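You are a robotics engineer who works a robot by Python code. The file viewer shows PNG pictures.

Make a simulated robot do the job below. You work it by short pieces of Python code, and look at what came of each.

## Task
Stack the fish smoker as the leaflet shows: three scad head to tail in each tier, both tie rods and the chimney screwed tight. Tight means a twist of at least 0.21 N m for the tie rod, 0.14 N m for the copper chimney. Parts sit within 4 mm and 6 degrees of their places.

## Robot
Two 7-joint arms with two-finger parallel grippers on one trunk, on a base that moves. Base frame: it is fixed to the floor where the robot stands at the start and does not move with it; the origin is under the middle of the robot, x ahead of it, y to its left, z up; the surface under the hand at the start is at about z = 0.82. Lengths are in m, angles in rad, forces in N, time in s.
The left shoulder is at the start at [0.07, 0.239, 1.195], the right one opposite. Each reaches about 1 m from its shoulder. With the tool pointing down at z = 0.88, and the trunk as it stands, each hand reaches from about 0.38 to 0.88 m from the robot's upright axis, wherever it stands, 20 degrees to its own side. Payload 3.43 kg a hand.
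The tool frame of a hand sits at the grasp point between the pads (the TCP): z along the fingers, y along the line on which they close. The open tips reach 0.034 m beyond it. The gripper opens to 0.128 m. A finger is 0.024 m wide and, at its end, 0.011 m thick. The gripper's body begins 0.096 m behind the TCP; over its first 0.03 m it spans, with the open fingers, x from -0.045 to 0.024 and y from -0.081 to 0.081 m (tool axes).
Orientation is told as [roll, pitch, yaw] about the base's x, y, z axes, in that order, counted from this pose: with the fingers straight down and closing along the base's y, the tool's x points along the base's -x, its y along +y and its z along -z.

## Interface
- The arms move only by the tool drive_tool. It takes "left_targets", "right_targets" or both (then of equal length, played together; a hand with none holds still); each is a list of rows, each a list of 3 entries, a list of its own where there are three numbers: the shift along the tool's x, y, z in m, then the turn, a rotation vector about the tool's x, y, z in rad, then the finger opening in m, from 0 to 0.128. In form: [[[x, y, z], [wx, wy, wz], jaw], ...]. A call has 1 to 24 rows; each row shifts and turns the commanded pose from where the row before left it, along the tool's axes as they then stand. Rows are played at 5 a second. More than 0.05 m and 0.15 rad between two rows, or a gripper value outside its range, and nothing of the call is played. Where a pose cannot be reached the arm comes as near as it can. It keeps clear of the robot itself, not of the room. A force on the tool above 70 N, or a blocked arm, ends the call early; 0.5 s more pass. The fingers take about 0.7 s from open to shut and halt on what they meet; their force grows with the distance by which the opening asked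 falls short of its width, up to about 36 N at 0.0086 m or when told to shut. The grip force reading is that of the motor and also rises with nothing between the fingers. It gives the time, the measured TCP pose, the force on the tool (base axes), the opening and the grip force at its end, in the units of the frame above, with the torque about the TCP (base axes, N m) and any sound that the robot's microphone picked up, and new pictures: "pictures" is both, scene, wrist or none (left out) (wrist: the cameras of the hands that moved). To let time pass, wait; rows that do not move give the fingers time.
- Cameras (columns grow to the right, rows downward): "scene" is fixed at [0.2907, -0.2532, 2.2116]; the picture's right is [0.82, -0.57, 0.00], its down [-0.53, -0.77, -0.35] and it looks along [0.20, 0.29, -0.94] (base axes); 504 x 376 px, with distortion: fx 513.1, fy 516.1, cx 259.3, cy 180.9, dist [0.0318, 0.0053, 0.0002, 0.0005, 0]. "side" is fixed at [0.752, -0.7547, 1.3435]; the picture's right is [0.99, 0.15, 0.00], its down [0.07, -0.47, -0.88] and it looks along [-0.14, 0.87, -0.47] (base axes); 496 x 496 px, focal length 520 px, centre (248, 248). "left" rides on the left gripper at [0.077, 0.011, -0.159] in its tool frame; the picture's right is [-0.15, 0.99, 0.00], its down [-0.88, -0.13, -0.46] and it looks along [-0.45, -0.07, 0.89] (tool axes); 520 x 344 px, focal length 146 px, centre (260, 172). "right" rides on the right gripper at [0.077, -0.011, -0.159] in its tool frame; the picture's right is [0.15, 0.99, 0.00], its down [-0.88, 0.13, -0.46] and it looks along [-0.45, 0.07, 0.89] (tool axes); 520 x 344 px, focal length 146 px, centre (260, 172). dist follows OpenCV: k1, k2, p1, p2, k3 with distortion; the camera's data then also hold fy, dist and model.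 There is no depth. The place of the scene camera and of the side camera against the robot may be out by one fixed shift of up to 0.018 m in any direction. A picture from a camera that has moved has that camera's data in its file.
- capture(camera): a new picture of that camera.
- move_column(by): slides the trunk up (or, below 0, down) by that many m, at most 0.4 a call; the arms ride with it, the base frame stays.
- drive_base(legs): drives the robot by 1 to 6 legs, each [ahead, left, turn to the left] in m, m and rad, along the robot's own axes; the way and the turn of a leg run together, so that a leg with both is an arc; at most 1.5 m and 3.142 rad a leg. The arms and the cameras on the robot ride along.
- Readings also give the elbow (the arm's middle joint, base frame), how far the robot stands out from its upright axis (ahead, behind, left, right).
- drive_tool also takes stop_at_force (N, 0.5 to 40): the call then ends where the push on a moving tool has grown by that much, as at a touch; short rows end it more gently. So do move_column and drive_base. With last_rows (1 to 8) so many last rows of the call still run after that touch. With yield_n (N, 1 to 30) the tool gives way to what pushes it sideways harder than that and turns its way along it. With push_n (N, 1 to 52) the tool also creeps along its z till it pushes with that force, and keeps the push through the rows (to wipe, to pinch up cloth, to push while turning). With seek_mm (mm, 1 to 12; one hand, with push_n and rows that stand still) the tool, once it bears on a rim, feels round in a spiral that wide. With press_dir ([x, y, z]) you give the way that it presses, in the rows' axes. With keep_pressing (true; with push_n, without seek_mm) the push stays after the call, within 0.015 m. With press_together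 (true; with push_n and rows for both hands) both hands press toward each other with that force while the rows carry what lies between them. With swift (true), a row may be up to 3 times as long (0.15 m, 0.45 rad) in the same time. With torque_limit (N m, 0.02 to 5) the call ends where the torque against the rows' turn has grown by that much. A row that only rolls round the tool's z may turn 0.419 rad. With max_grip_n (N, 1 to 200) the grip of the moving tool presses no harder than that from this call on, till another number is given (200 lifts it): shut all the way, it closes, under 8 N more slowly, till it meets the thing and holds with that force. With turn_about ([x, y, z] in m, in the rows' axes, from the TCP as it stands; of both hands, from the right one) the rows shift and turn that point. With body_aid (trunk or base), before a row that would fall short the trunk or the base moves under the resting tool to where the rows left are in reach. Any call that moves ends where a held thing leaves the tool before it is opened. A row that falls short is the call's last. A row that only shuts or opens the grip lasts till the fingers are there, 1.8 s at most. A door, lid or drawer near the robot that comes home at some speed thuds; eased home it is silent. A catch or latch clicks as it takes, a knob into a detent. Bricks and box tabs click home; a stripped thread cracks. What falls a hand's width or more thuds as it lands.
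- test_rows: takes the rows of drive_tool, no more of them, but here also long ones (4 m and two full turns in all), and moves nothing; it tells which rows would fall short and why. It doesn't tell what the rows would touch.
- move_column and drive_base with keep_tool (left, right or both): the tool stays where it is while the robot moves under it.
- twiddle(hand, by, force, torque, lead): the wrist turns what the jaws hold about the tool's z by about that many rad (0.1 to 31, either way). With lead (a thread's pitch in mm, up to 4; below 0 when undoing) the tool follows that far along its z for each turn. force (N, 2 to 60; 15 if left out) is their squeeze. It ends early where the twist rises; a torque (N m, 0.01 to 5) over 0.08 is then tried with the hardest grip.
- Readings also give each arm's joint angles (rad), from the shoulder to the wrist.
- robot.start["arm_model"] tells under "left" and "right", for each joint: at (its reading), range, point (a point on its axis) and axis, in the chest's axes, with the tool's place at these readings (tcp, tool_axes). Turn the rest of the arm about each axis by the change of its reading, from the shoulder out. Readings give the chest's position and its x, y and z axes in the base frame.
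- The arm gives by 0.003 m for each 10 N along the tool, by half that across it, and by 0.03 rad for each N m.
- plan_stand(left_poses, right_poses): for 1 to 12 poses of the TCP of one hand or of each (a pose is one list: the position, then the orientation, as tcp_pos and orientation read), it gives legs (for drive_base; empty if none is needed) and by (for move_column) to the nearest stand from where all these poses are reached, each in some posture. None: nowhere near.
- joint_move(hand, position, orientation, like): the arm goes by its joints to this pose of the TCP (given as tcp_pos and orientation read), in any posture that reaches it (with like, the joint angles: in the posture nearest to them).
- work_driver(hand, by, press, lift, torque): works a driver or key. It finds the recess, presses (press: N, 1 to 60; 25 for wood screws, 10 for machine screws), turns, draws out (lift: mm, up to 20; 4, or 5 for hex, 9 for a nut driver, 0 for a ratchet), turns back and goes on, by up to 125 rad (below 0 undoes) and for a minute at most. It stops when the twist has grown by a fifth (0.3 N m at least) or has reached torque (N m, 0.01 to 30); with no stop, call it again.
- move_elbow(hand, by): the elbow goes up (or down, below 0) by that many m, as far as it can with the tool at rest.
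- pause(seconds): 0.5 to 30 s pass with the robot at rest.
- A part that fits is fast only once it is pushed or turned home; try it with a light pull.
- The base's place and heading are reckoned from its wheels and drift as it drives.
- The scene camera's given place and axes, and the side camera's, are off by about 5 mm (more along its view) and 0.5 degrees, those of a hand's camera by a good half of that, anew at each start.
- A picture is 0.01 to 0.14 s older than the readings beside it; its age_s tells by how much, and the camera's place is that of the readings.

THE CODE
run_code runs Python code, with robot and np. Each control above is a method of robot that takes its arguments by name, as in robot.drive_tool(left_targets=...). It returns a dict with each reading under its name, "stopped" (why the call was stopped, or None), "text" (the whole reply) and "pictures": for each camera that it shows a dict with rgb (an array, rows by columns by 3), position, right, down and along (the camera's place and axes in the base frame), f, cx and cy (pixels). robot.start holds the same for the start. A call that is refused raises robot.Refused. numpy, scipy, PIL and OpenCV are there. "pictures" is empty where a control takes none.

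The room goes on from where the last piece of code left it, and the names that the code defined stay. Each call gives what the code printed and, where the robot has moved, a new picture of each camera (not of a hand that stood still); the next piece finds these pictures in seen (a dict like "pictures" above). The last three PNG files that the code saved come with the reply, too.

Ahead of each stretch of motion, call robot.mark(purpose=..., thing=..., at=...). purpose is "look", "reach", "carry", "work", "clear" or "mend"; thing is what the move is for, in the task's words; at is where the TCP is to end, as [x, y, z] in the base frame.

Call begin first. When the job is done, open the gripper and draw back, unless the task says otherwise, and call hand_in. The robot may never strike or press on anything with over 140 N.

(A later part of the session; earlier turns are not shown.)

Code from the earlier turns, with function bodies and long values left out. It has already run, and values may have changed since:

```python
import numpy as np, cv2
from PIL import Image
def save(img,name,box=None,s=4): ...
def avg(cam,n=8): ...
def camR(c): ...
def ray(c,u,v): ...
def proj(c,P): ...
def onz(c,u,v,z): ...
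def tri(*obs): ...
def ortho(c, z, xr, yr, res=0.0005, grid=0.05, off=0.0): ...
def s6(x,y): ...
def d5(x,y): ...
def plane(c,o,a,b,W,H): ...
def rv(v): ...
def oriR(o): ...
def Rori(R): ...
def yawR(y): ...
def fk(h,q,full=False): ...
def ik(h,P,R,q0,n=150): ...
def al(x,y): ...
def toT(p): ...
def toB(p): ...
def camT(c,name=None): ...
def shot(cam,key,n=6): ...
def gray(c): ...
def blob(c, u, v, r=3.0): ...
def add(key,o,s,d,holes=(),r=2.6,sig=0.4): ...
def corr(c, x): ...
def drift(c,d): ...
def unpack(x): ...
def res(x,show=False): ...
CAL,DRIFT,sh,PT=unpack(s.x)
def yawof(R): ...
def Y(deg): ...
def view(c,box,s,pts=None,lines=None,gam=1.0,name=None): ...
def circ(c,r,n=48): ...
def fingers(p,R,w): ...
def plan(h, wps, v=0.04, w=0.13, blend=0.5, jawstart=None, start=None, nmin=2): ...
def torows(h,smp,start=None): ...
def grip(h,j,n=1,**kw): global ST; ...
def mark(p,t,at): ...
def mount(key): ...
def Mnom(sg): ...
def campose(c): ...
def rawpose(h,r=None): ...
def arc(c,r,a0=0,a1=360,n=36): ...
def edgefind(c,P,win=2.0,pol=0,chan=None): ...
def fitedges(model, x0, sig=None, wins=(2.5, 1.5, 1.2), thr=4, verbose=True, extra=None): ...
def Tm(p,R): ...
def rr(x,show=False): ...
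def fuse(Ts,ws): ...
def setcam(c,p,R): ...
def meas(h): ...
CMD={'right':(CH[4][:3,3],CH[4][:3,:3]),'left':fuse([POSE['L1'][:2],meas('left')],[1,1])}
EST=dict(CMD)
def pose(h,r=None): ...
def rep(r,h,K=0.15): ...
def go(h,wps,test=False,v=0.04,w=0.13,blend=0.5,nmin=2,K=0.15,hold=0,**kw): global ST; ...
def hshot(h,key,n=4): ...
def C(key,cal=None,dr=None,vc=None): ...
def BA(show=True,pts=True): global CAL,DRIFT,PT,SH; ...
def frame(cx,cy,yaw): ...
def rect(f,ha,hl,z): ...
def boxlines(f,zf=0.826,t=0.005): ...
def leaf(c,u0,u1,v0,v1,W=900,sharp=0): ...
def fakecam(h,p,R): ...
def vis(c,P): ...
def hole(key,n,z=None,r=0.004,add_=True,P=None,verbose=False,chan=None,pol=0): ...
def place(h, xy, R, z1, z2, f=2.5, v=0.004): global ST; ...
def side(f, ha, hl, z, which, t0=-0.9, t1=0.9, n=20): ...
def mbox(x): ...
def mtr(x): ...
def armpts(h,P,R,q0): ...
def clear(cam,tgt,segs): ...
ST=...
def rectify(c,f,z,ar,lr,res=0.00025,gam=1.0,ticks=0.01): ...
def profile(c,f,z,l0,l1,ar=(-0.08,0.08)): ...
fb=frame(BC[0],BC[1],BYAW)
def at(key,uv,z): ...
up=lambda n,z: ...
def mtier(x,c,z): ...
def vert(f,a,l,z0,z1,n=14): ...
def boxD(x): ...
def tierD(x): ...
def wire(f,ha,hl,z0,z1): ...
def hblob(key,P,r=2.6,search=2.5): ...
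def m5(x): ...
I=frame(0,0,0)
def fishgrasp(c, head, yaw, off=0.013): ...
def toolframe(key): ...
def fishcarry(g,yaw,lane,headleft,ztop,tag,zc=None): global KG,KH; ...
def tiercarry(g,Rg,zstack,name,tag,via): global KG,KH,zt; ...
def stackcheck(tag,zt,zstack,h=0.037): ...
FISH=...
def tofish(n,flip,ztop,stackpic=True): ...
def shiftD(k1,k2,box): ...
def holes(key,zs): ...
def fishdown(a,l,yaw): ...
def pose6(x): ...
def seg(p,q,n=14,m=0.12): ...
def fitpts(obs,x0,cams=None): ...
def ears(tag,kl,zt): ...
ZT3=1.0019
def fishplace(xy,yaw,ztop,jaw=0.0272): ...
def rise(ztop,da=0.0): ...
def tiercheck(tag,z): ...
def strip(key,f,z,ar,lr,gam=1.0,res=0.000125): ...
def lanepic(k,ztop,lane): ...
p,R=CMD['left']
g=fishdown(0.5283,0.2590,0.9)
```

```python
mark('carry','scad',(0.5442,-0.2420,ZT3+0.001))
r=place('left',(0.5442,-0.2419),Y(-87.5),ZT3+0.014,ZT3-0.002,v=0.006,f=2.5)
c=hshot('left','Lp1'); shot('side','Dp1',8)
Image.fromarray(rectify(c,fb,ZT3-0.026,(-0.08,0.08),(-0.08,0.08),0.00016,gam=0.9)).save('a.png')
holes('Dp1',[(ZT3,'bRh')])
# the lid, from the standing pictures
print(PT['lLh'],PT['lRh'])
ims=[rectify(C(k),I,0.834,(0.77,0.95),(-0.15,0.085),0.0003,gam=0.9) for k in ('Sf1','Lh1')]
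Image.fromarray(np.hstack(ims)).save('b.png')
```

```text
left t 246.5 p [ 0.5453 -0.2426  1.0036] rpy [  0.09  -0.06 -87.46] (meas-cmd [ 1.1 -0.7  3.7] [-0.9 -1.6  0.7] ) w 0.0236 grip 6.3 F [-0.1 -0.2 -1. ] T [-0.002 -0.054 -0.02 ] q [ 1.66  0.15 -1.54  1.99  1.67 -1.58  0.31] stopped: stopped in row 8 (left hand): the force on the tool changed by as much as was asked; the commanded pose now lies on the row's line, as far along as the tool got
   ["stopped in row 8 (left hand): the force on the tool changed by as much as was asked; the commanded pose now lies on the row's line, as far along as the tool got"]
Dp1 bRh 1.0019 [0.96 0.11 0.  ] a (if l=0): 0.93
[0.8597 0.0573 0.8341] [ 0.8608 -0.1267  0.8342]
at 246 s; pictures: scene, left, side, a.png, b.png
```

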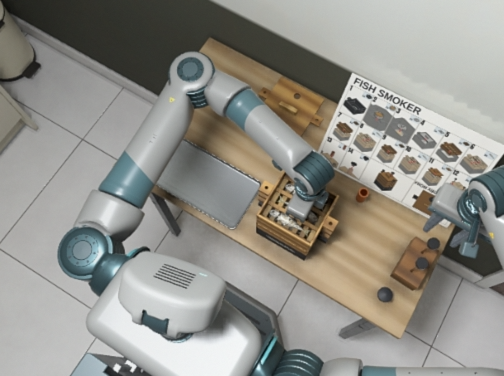

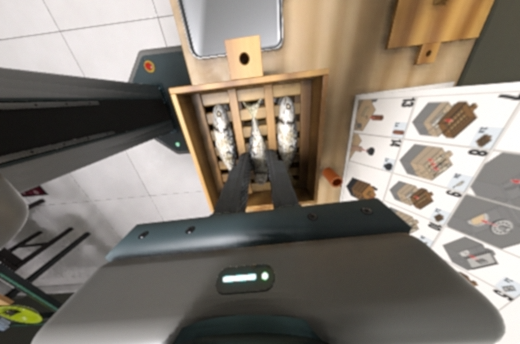

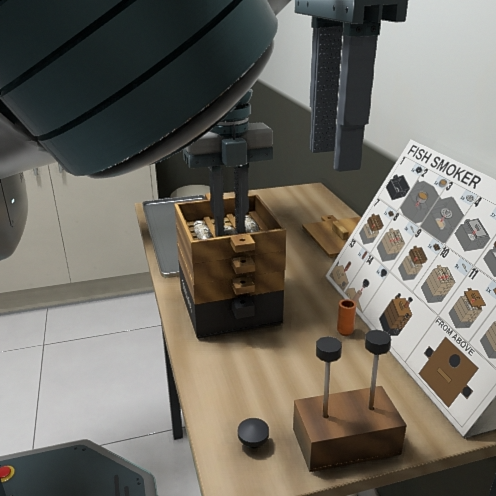

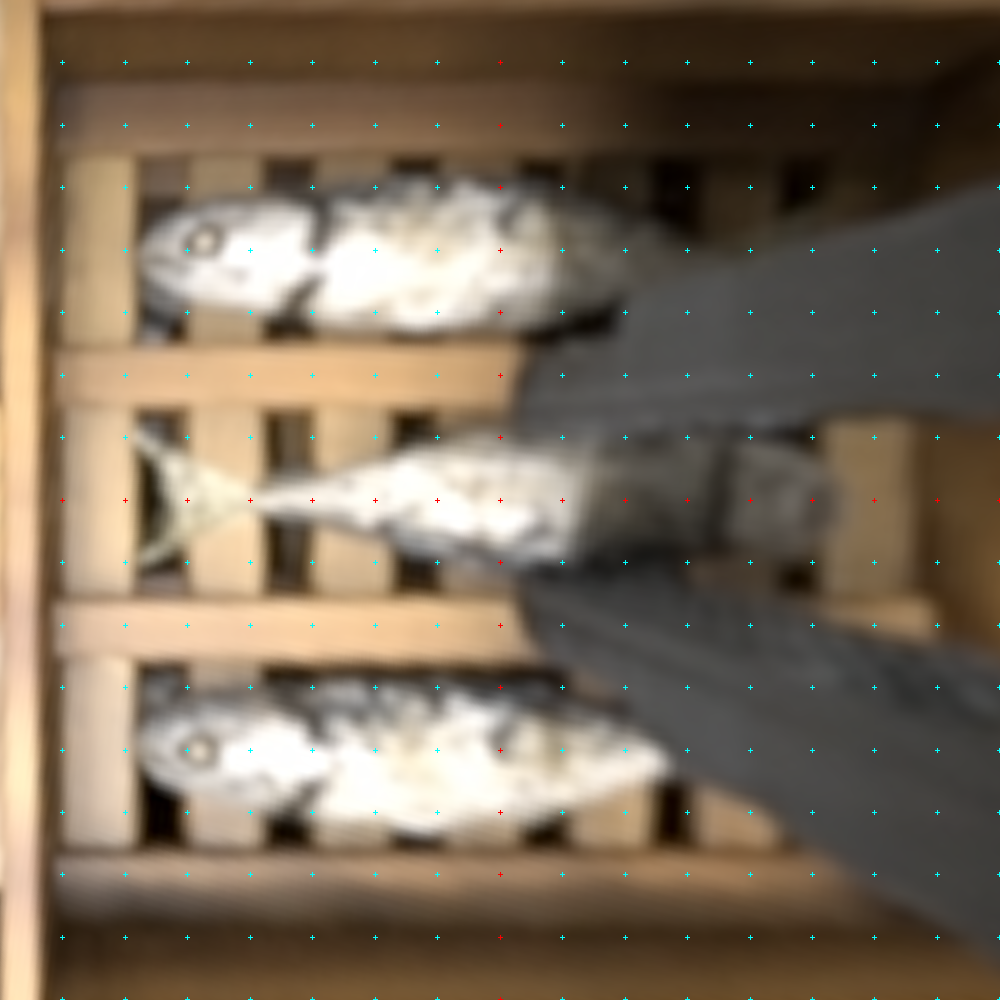

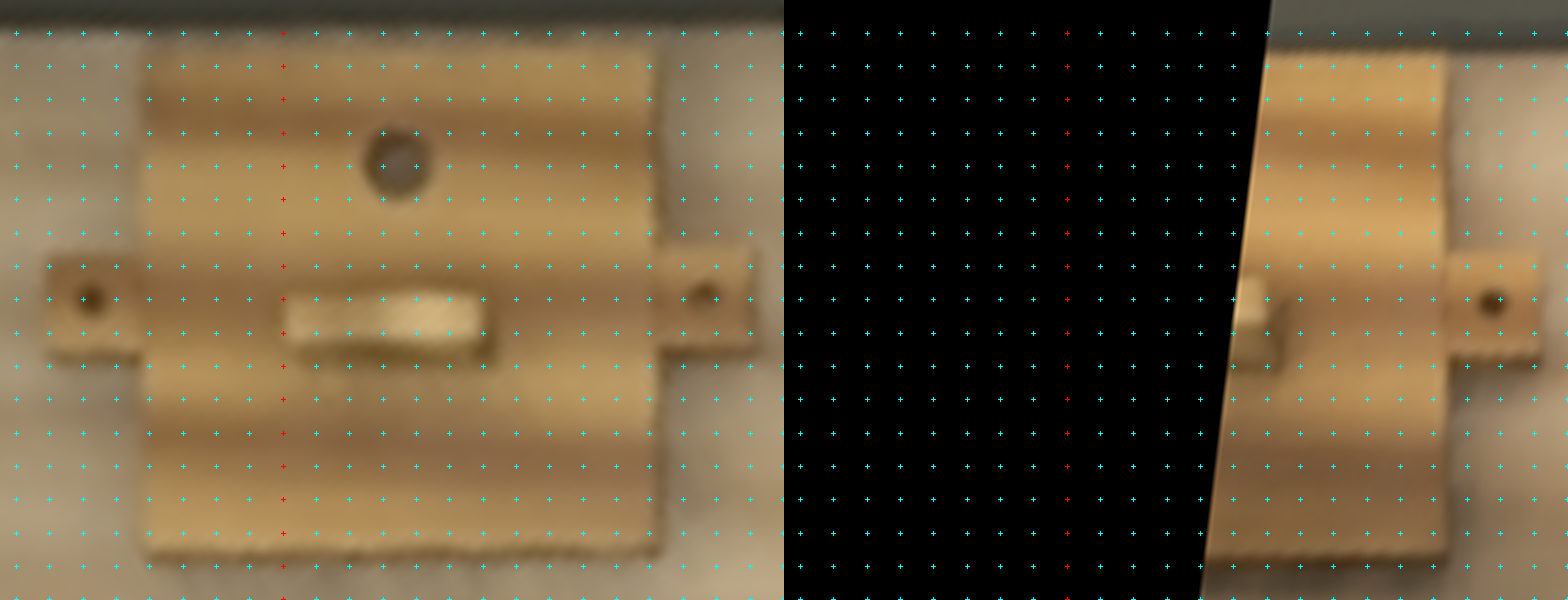

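```python
gL=np.array([0.8450,-0.0348,0.8685]); RL=Y(-89.65)
p,R=CMD['left']
mark('clear','scad',(p[0],p[1],ZT3+0.06))
grip('left',0.0275)
rise(ZT3)
p,R=CMD['left']
wps=[((p[0],p[1],ZT3+0.066),R,None),((0.74,-0.06,1.04),RL,0.034),((gL[0]-0.004,gL[1],0.95),RL,0.034),((gL[0],gL[1],0.905),RL,0.034)]
go('left',wps+[(gL,RL,0.034)],v=0.05,test=True)
```

```text
left t 247.4 p [ 0.5452 -0.2426  1.0042] rpy [ -0.01   0.01 -87.51] (meas-cmd [ 1.7 -1.3  1.1] [ 0.6  0.7 -0.7] ) w 0.0298 grip 0.2 F [-0.5  0.3 -0.2] T [ 0.024 -0.021  0.03 ] q [ 1.66  0.15 -1.54  1.98  1.67 -1.58  0.31] stopped: None
left t 249.9 p [ 0.5445 -0.2423  1.0321] rpy [  0.02  -0.12 -87.5 ] (meas-cmd [-0.3 -0.3  0.4] [-4.2 -0.8  0.1] ) w 0.03 grip 0.1 F [-0.2  0.7  0.2] T [-0.008 -0.018  0.03 ] q [ 1.7   0.15 -1.5   1.98  1.72 -1.6   0.3 ] stopped: None
12 every row is in reach
at 250 s; pictures: scene, left, side
```

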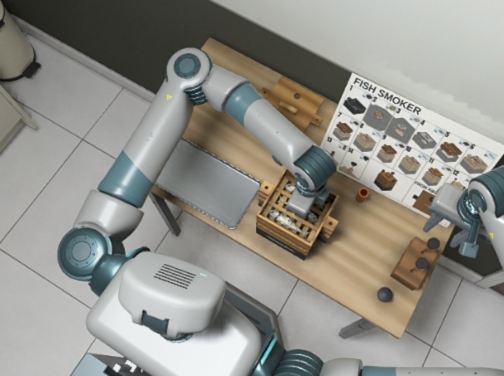

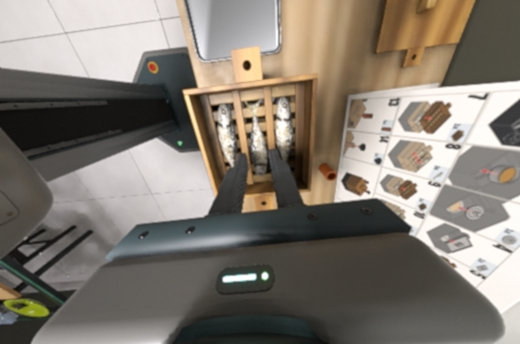

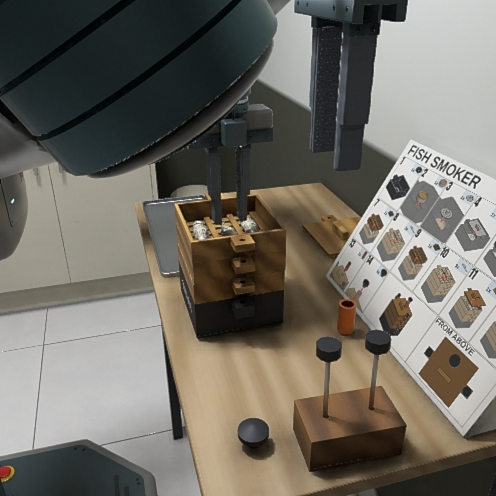

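```python
hshot('left','Lq1')
mark('reach','lid',gL)
go('left',wps)
c=hshot('left','L19'); shot('scene','S19',8); shot('side','D19',8)
tiercheck('19',ZT3)
Image.fromarray(np.hstack([rectify(C('Lq1'),fb,ZT3-0.026,(-0.08,0.08),(-0.08,0.08),0.0002,gam=0.9),rectify(C('S19'),fb,ZT3-0.0265,(-0.08,0.08),(-0.08,0.08),0.0002,gam=0.9)])).save('a.png')
fL=frame(0.8603,-0.0347,np.radians(0.34))
Image.fromarray(np.hstack([rectify(c,fL,z,(-0.09,0.09),(-0.115,0.115),0.0003,gam=0.9) for z in (0.834,0.853)])).save('b.png')
```

```text
left t 253.2 p [ 0.8453 -0.0349  0.9054] rpy [  0.07   0.03 -89.69] (meas-cmd [ 0.7 -0.3  0.8] [ 1.1 -2.6 -1.5] ) w 0.0341 grip 0.1 F [ 0.3 -0.3  0.1] T [-0.03 -0.02 -0.03] q [ 1.48  0.37 -1.56  1.16  1.5  -1.52 -0.77] stopped: None
D19 bRh 1.0019 [1.03 0.06 0.  ] a (if l=0): 1.01
D19 bLh 1.0019 [ 0.69 -0.25  0.  ] a (if l=0): 0.74
bLh [ 0.49 -1.1   0.  ]
bRh [ 0.52 -1.05  0.  ]
at 253 s; pictures: scene, left, side, a.png, b.png
```

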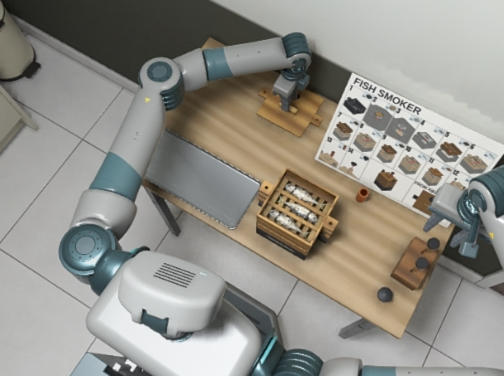

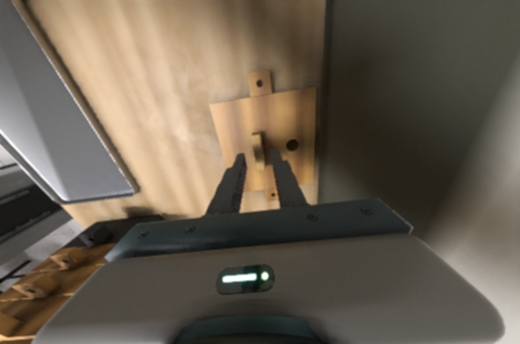

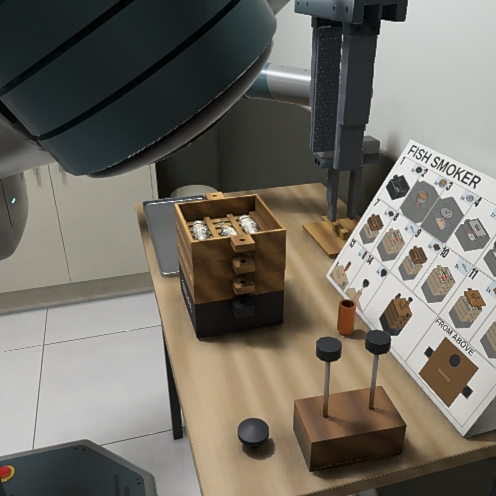

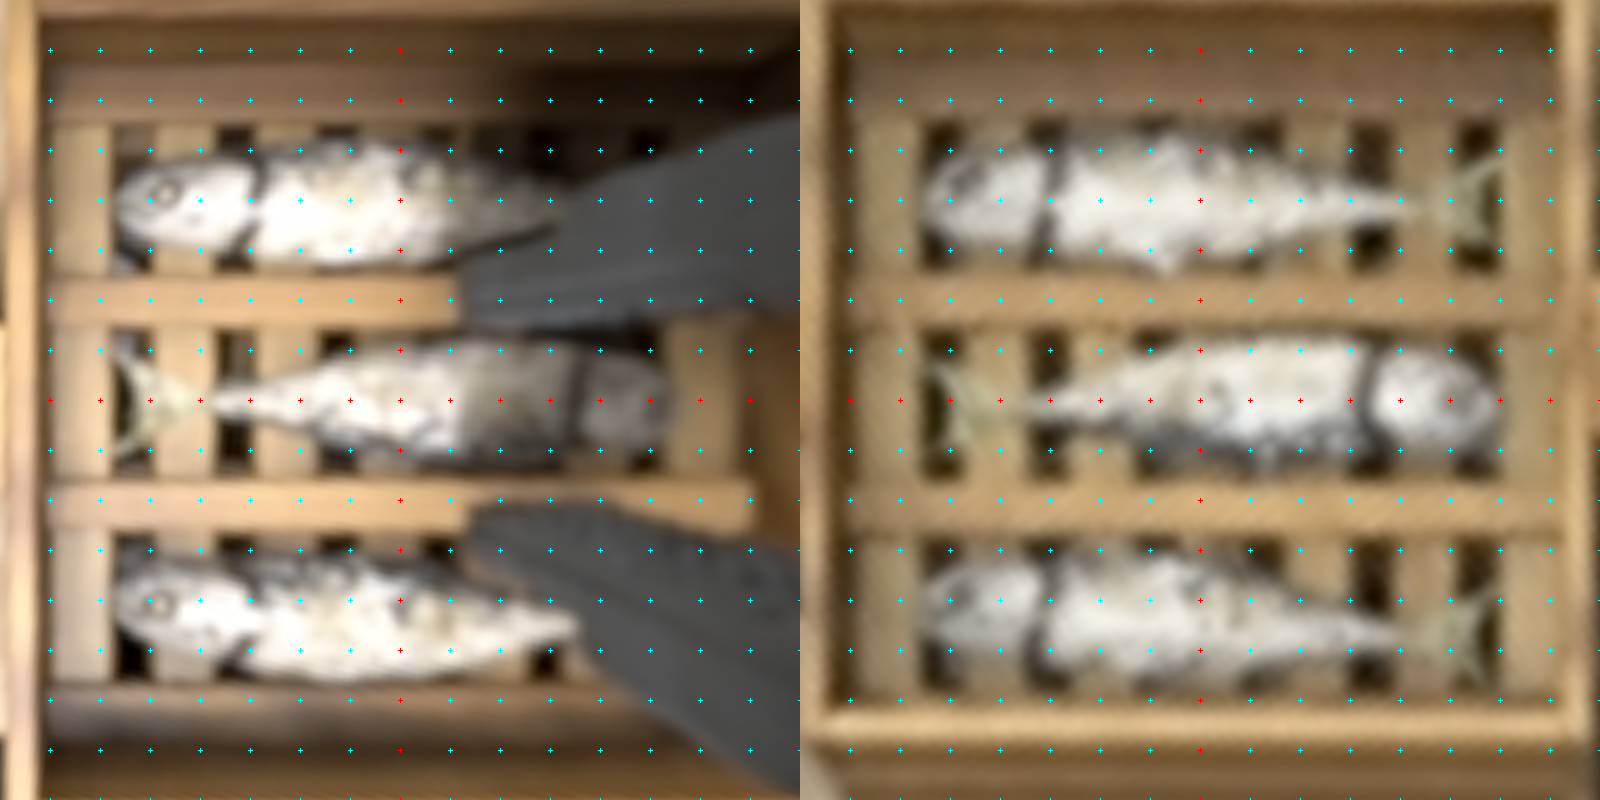

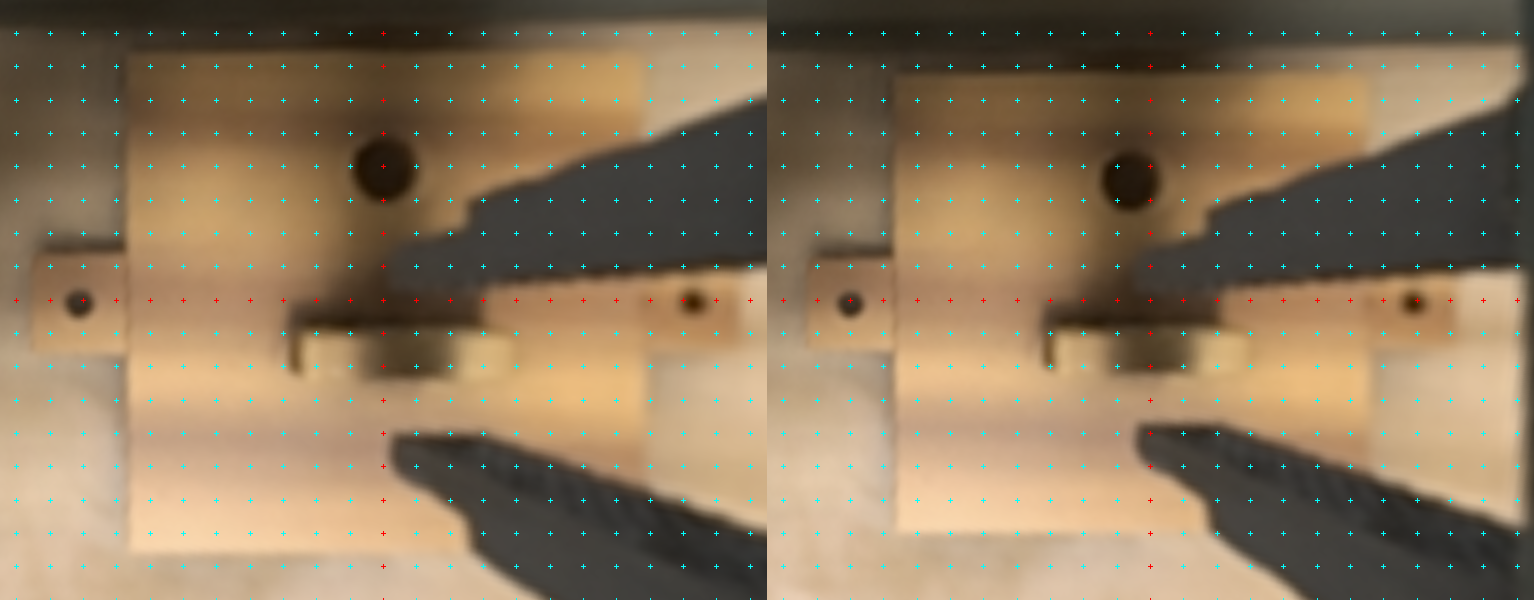

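```python
rows_=[strip(k,fb,ZT3-0.0265,(-0.041-0.022,-0.041+0.022),(-0.075,0.075)) for k in ('Sf1','S19','Lp1','Lq1')]
Image.fromarray(np.vstack(rows_)).save('a.png')
Image.fromarray(np.hstack([view(C(k),(172,185,298,260),7,gam=0.8) for k in ('Df1','D19')])).save('b.png')
```

```text
at 253 s; pictures: a.png, b.png
```

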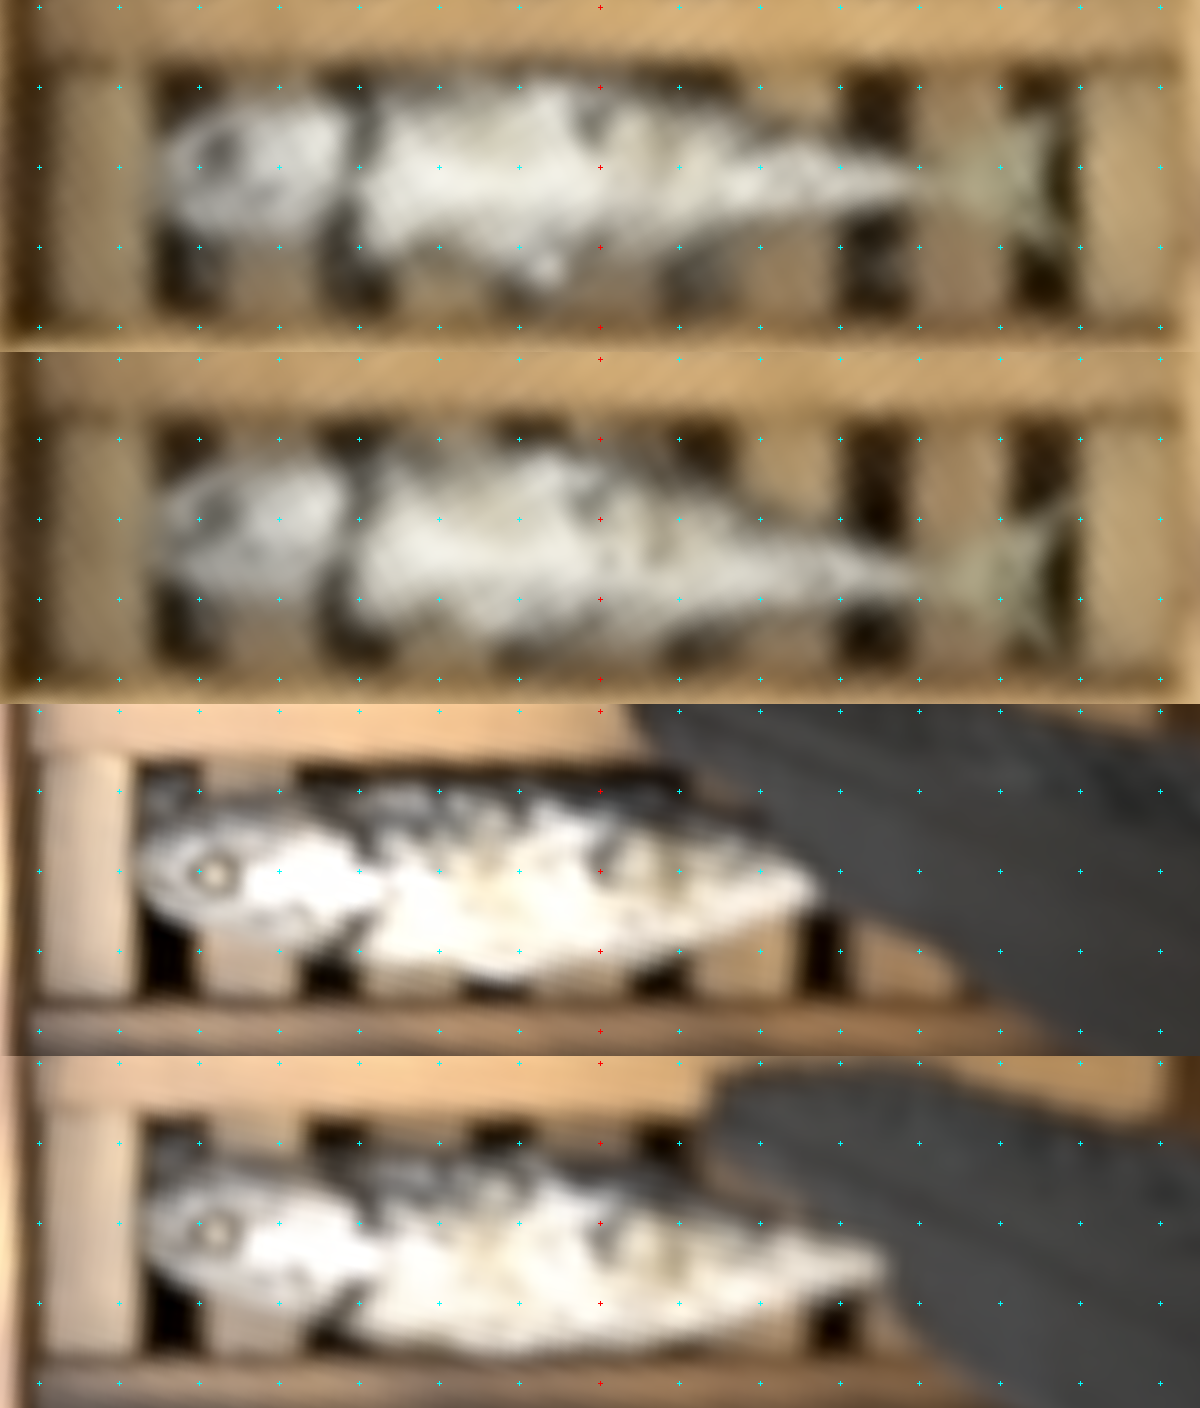

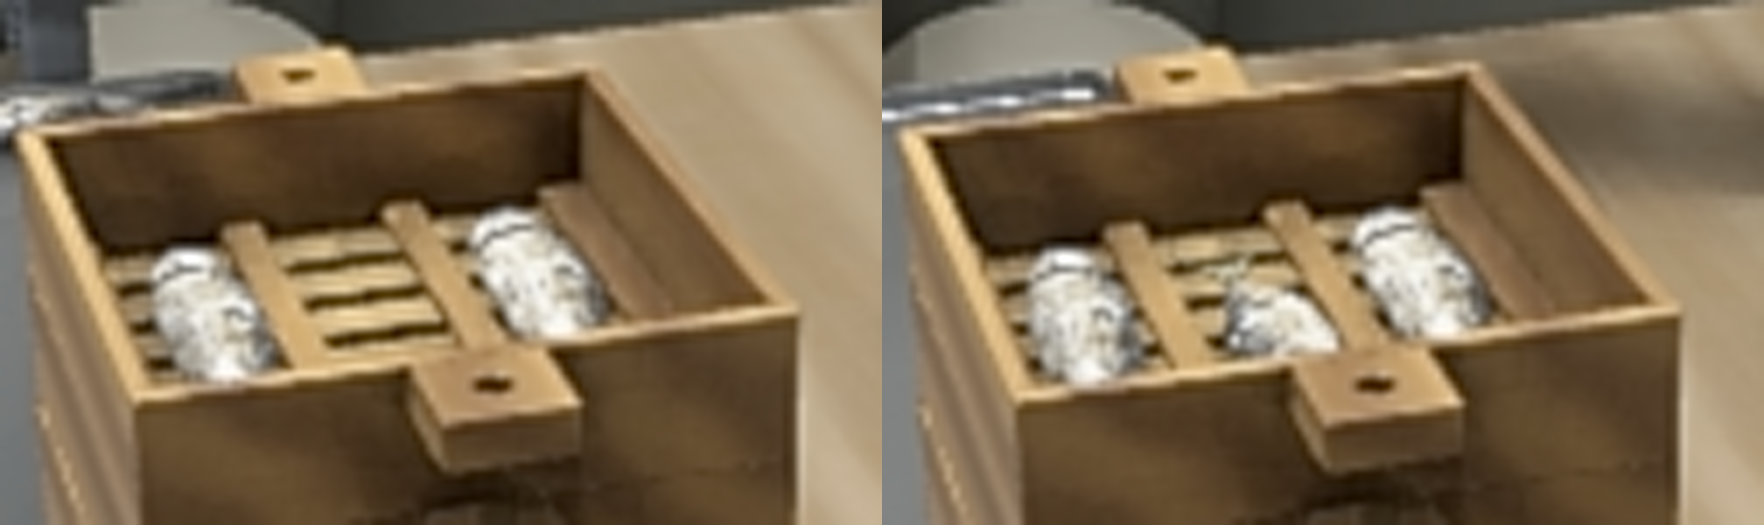

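```python
t=fb([-0.0425,-0.019,ZT3+0.040]); R=Y(-89.15)
mark('mend','scad',(t[0],t[1],ZT3+0.0045))
p,R0=CMD['left']
go('left',[((p[0]-0.01,p[1],0.97),R0,0.024),((0.70,-0.09,1.06),R,0.024),((t[0]+0.008,t[1]+0.008,ZT3+0.062),R,0.024),(t,R,0.024)],hold=1)
c=hshot('left','Lm2'); shot('side','Dm2',12)
w=ST['left_width']; p,R_=EST['left']
im=rectify(c,fb,ZT3-0.0265,(-0.085,0.02),(-0.075,0.075),0.000125,gam=0.9)
Image.fromarray(im).save('a.png')
view(C('Dm2'),(172,175,298,260),10,gam=0.65,lines=fingers(p,R_,w),name='b.png')
P,r_,uv=hole('Lm2','bLh',P=up('bLh',ZT3),add_=False); print(((P-up('bLh',ZT3))*1000).round(2))
```

```text
left t 257.2 p [ 0.5022 -0.2468  1.0416] rpy [ -0.04   0.06 -89.18] (meas-cmd [ 0.1 -0.2 -0.6] [ 2.1  1.5 -1. ] ) w 0.0249 grip 0.0 F [ 0.   0.  -0.3] T [-0.004 -0.009  0.02 ] q [ 1.71  0.12 -1.48  2.06  1.75 -1.6   0.4 ] stopped: None
[-0.68 -0.45  0.  ]
at 257 s; pictures: scene, left, side, a.png, b.png
```

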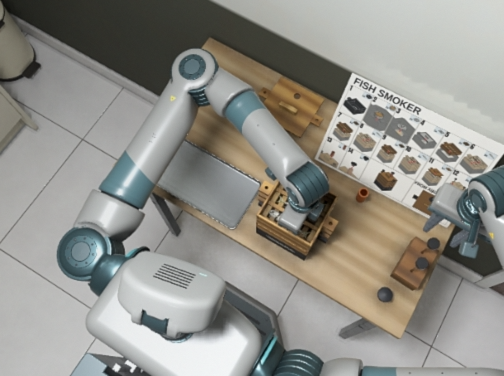

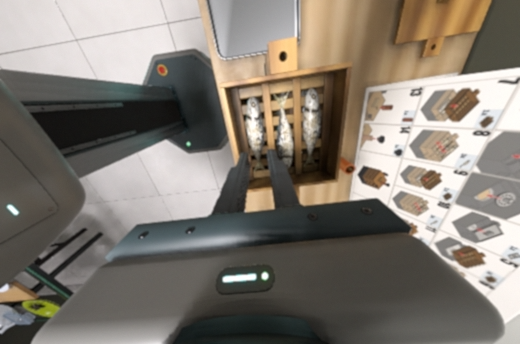

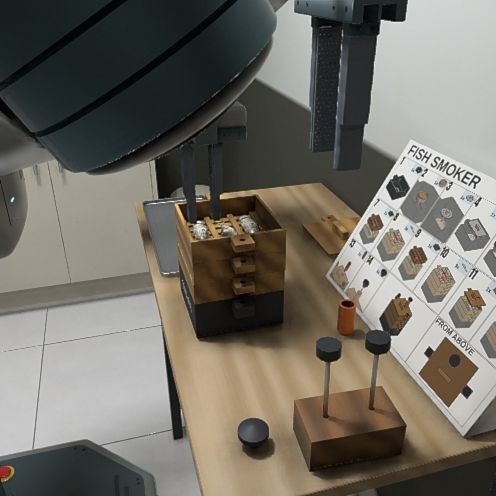

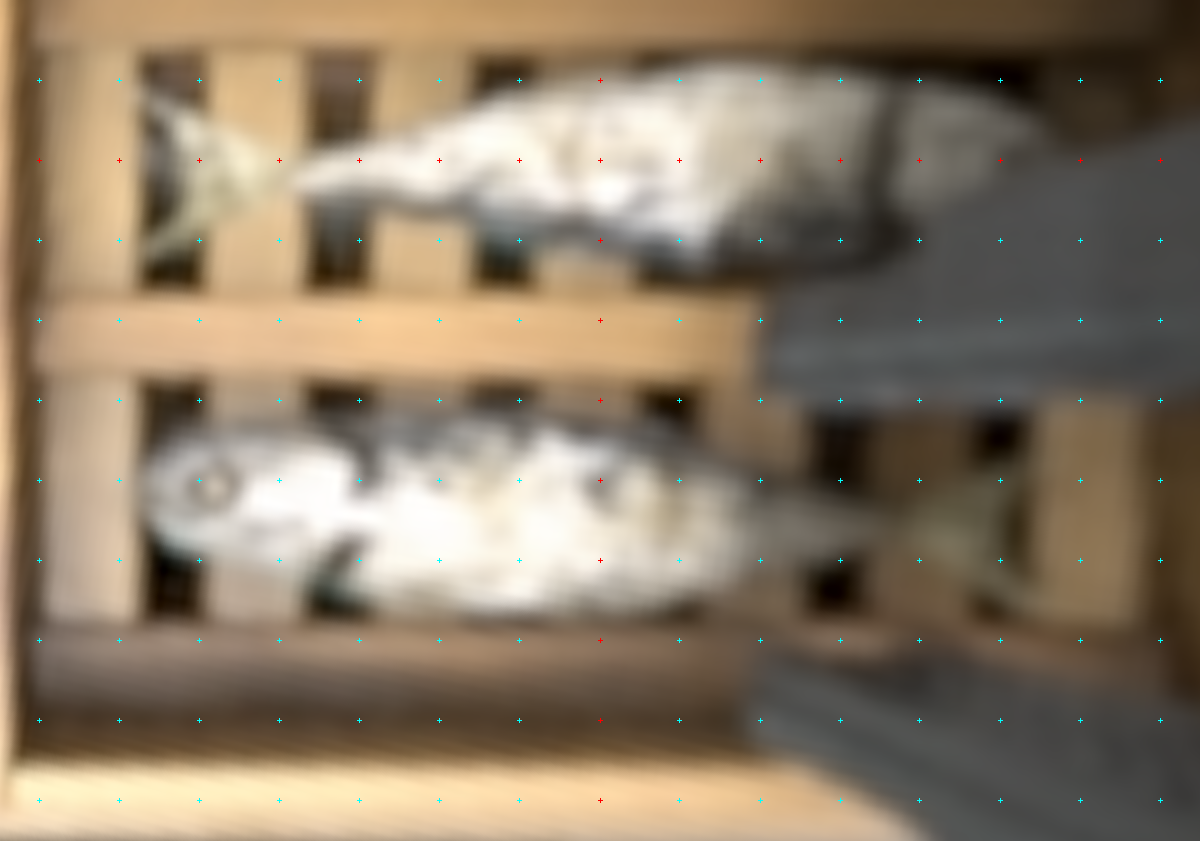

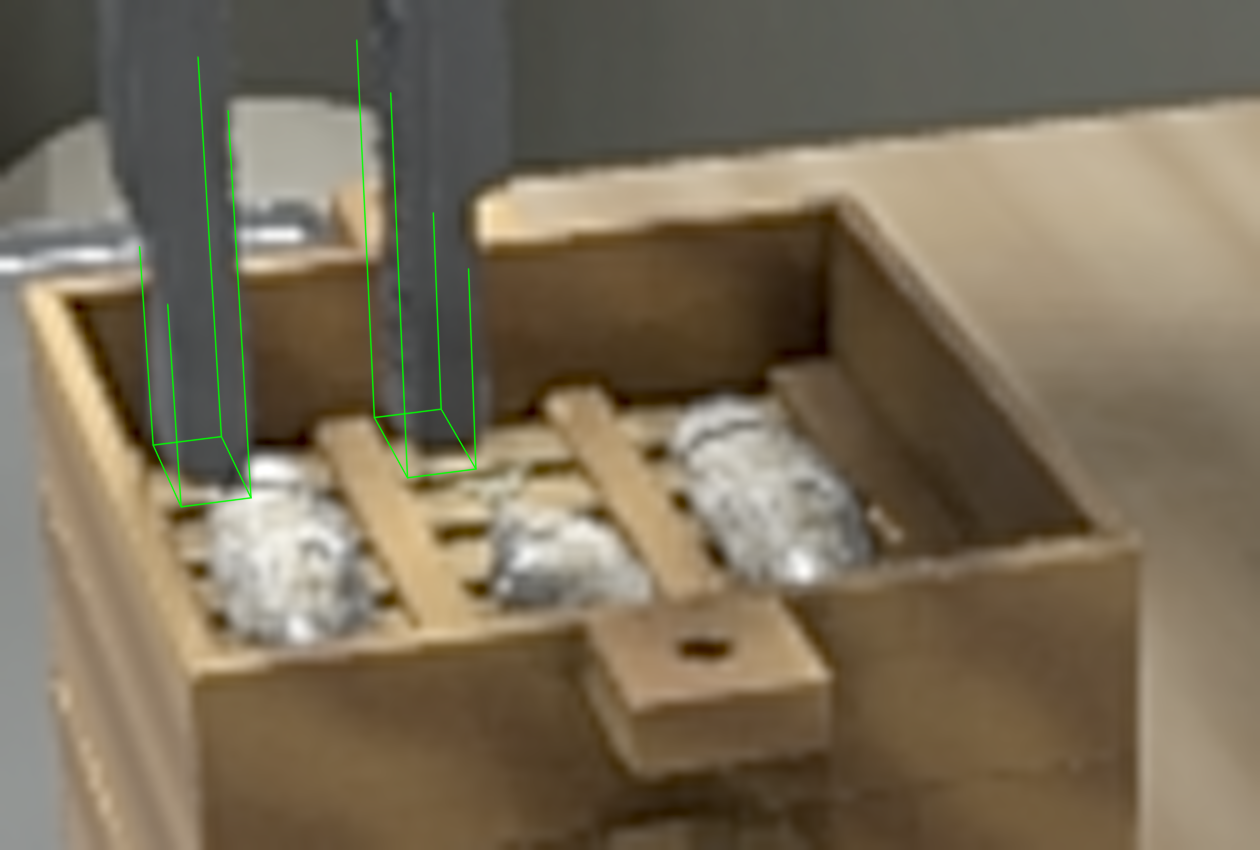

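```python
R=Y(-89.15)
mark('mend','scad',fb([-0.0408,-0.023,ZT3+0.005]))
go('left',[(fb([-0.0435,-0.023,ZT3+0.036]),R,None),(fb([-0.0435,-0.023,ZT3+0.005]),R,None)],v=0.008,stop_at_force=2.5)
if not ST['stopped']:
    go('left',[(fb([-0.0408,-0.023,ZT3+0.005]),R,None)],v=0.002,K=0.05)
c=hshot('left','Lm2b'); shot('side','Dm2b',12)
Image.fromarray(rectify(c,fb,ZT3-0.0265,(-0.085,0.06),(-0.075,0.075),0.000125,gam=0.9)).save('a.png')
holes('Dm2b',[(ZT3,'bRh'),(ZT3,'bLh')])
```

```text
left t 259.2 p [ 0.5012 -0.2512  1.0074] rpy [ -0.04   0.03 -89.19] (meas-cmd [ 0.2 -1.   1.1] [ 0.9  1.3 -1.4] ) w 0.0237 grip 0.0 F [-0.1  0.3  0.1] T [0.022 0.001 0.   ] q [ 1.66  0.11 -1.52  2.07  1.68 -1.58  0.41] stopped: None
left t 259.9 p [ 0.5036 -0.2507  1.0068] rpy [ -0.07   0.02 -89.18] (meas-cmd [-0.6 -0.  -0.2] [ 0.7  2.4 -1. ] ) w 0.0237 grip 0.0 F [ 0.6 -0.1 -0.4] T [-0.009  0.004  0.01 ] q [ 1.66  0.11 -1.52  2.07  1.68 -1.58  0.4 ] stopped: None
Dm2b bRh 1.0019 [1.1  0.79 0.  ] a (if l=0): 0.90
Dm2b bLh 1.0019 [-0.61  0.79  0.  ] a (if l=0): -0.77
at 260 s; pictures: scene, left, side, a.png
```

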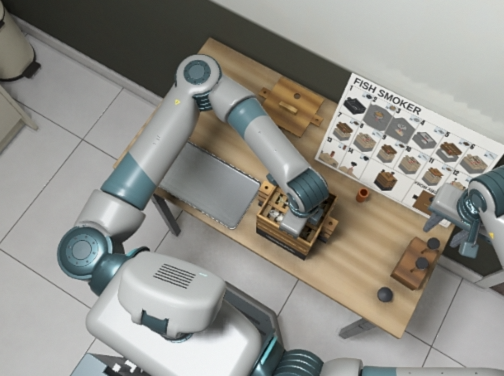

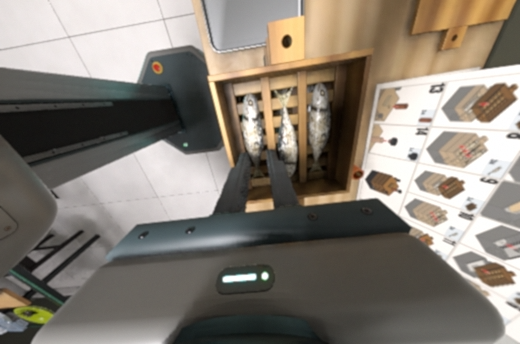

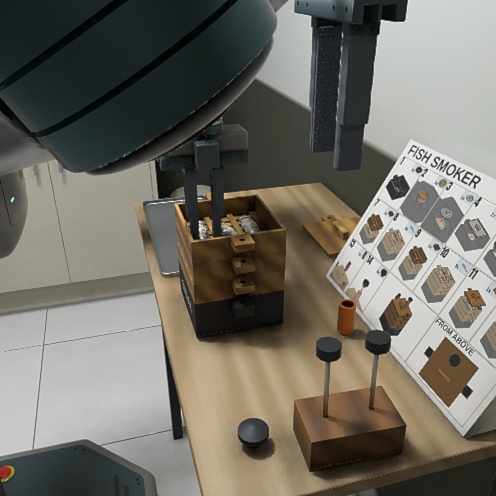

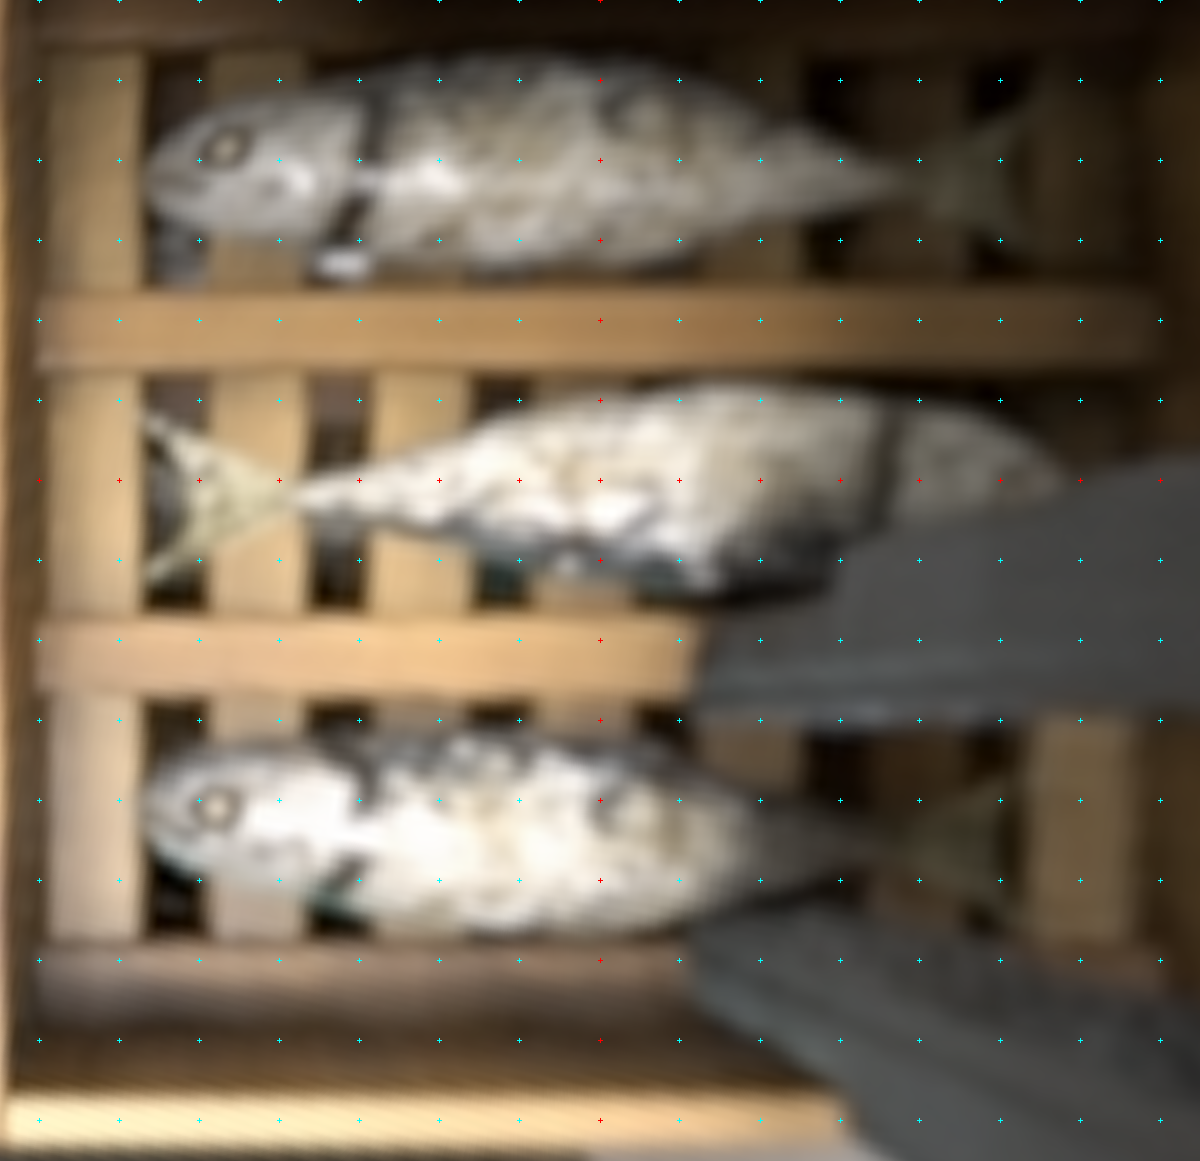

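```python
P,r_,uv=hole('Lm2b','bLh',P=up('bLh',ZT3),add_=False); print(((P-up('bLh',ZT3))*1000).round(2))
go('left',[(fb([-0.0390,-0.023,ZT3+0.005]),R,None)],v=0.002,K=0.05)
c=hshot('left','Lm2c'); shot('side','Dm2c',12); shot('scene','Sm2c',8)
Image.fromarray(rectify(c,fb,ZT3-0.0265,(-0.085,0.06),(-0.075,0.075),0.000125,gam=0.8)).save('a.png')
tiercheck('m2c',ZT3)
P,r_,uv=hole('Lm2c','bLh',P=up('bLh',ZT3),add_=False); print(((P-up('bLh',ZT3))*1000).round(2))
```

```text
[-0.82 -0.78  0.  ]
left t 260.8 p [ 0.5051 -0.2507  1.0069] rpy [ -0.05   0.01 -89.16] (meas-cmd [-1.1 -0.   0.1] [ 0.2  1.8 -0.4] ) w 0.0237 grip 0.1 F [ 0.2  0.4 -0.3] T [ 0.024 -0.021 -0.01 ] q [ 1.66  0.11 -1.52  2.06  1.68 -1.58  0.4 ] stopped: None
Dm2c bRh 1.0019 [1.26 1.86 0.  ] a (if l=0): 0.78
Dm2c bLh 1.0019 [0.45 6.85 0.  ] a (if l=0): -0.91
bLh [ 0.5  -1.09  0.  ]
bRh [ 1.05 -0.14  0.  ]
[-0.36 -0.61  0.  ]
at 261 s; pictures: scene, side, a.png
```

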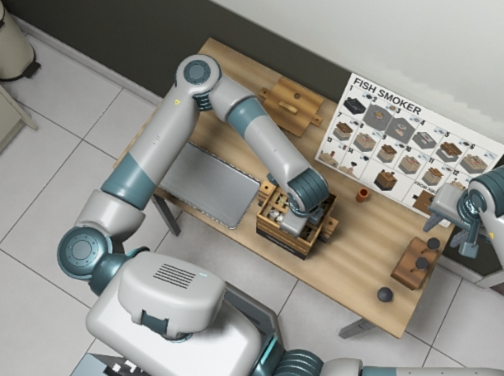

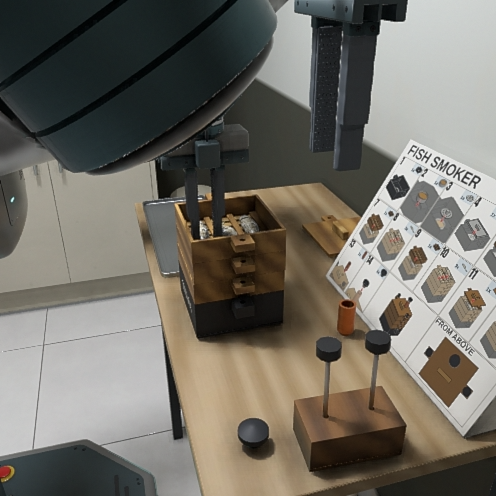

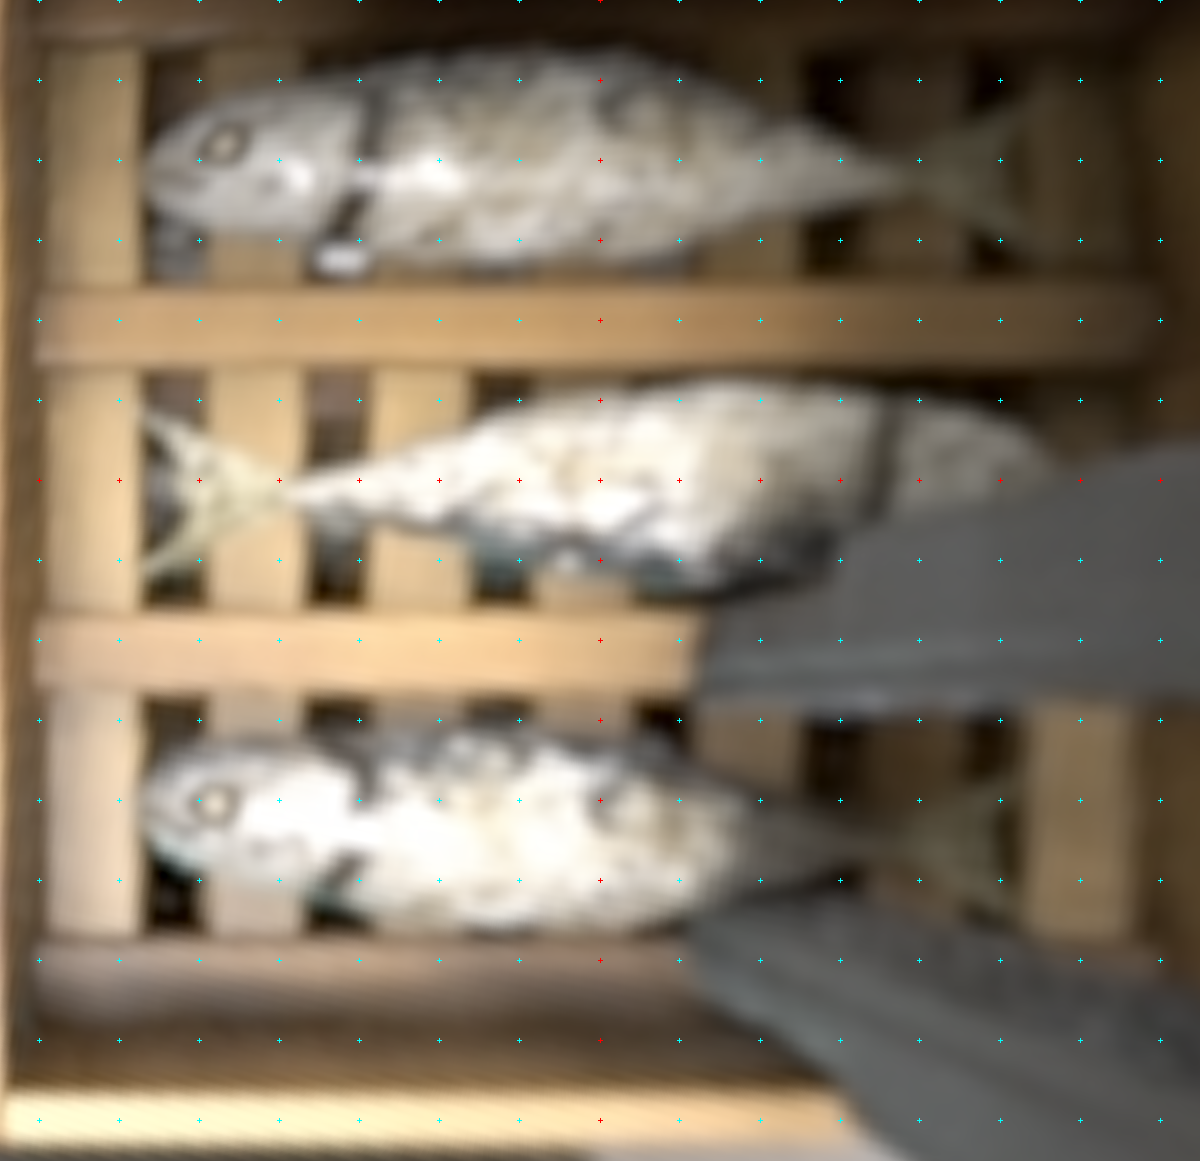

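```python
go('left',[(fb([-0.0374,-0.0225,ZT3+0.0045]),R,None)],v=0.002,K=0.05)
c=hshot('left','Lm2d'); shot('side','Dm2d',12); shot('scene','Sm2d',8)
Image.fromarray(rectify(c,fb,ZT3-0.0265,(-0.085,0.06),(-0.075,0.075),0.000125,gam=0.8)).save('a.png')
tiercheck('m2d',ZT3)
```

```text
left t 261.6 p [ 0.5069 -0.2502  1.0072] rpy [ -0.05  -0.   -89.14] (meas-cmd [-0.7 -0.1  1.6] [-0.1  1.9  0.5] ) w 0.0237 grip 0.0 F [ 0.3 -0.7  1. ] T [ 0.022  0.001 -0.03 ] q [ 1.66  0.11 -1.52  2.06  1.68 -1.58  0.4 ] stopped: None
Dm2d bRh 1.0019 [1.08 0.75 0.  ] a (if l=0): 0.89
Dm2d bLh 1.0019 [ 3.19 11.08  0.  ] a (if l=0): 1.00
bLh [ 0.52 -1.12  0.  ]
bRh [ 0.97 -0.18  0.  ]
at 262 s; pictures: scene, side, a.png
```

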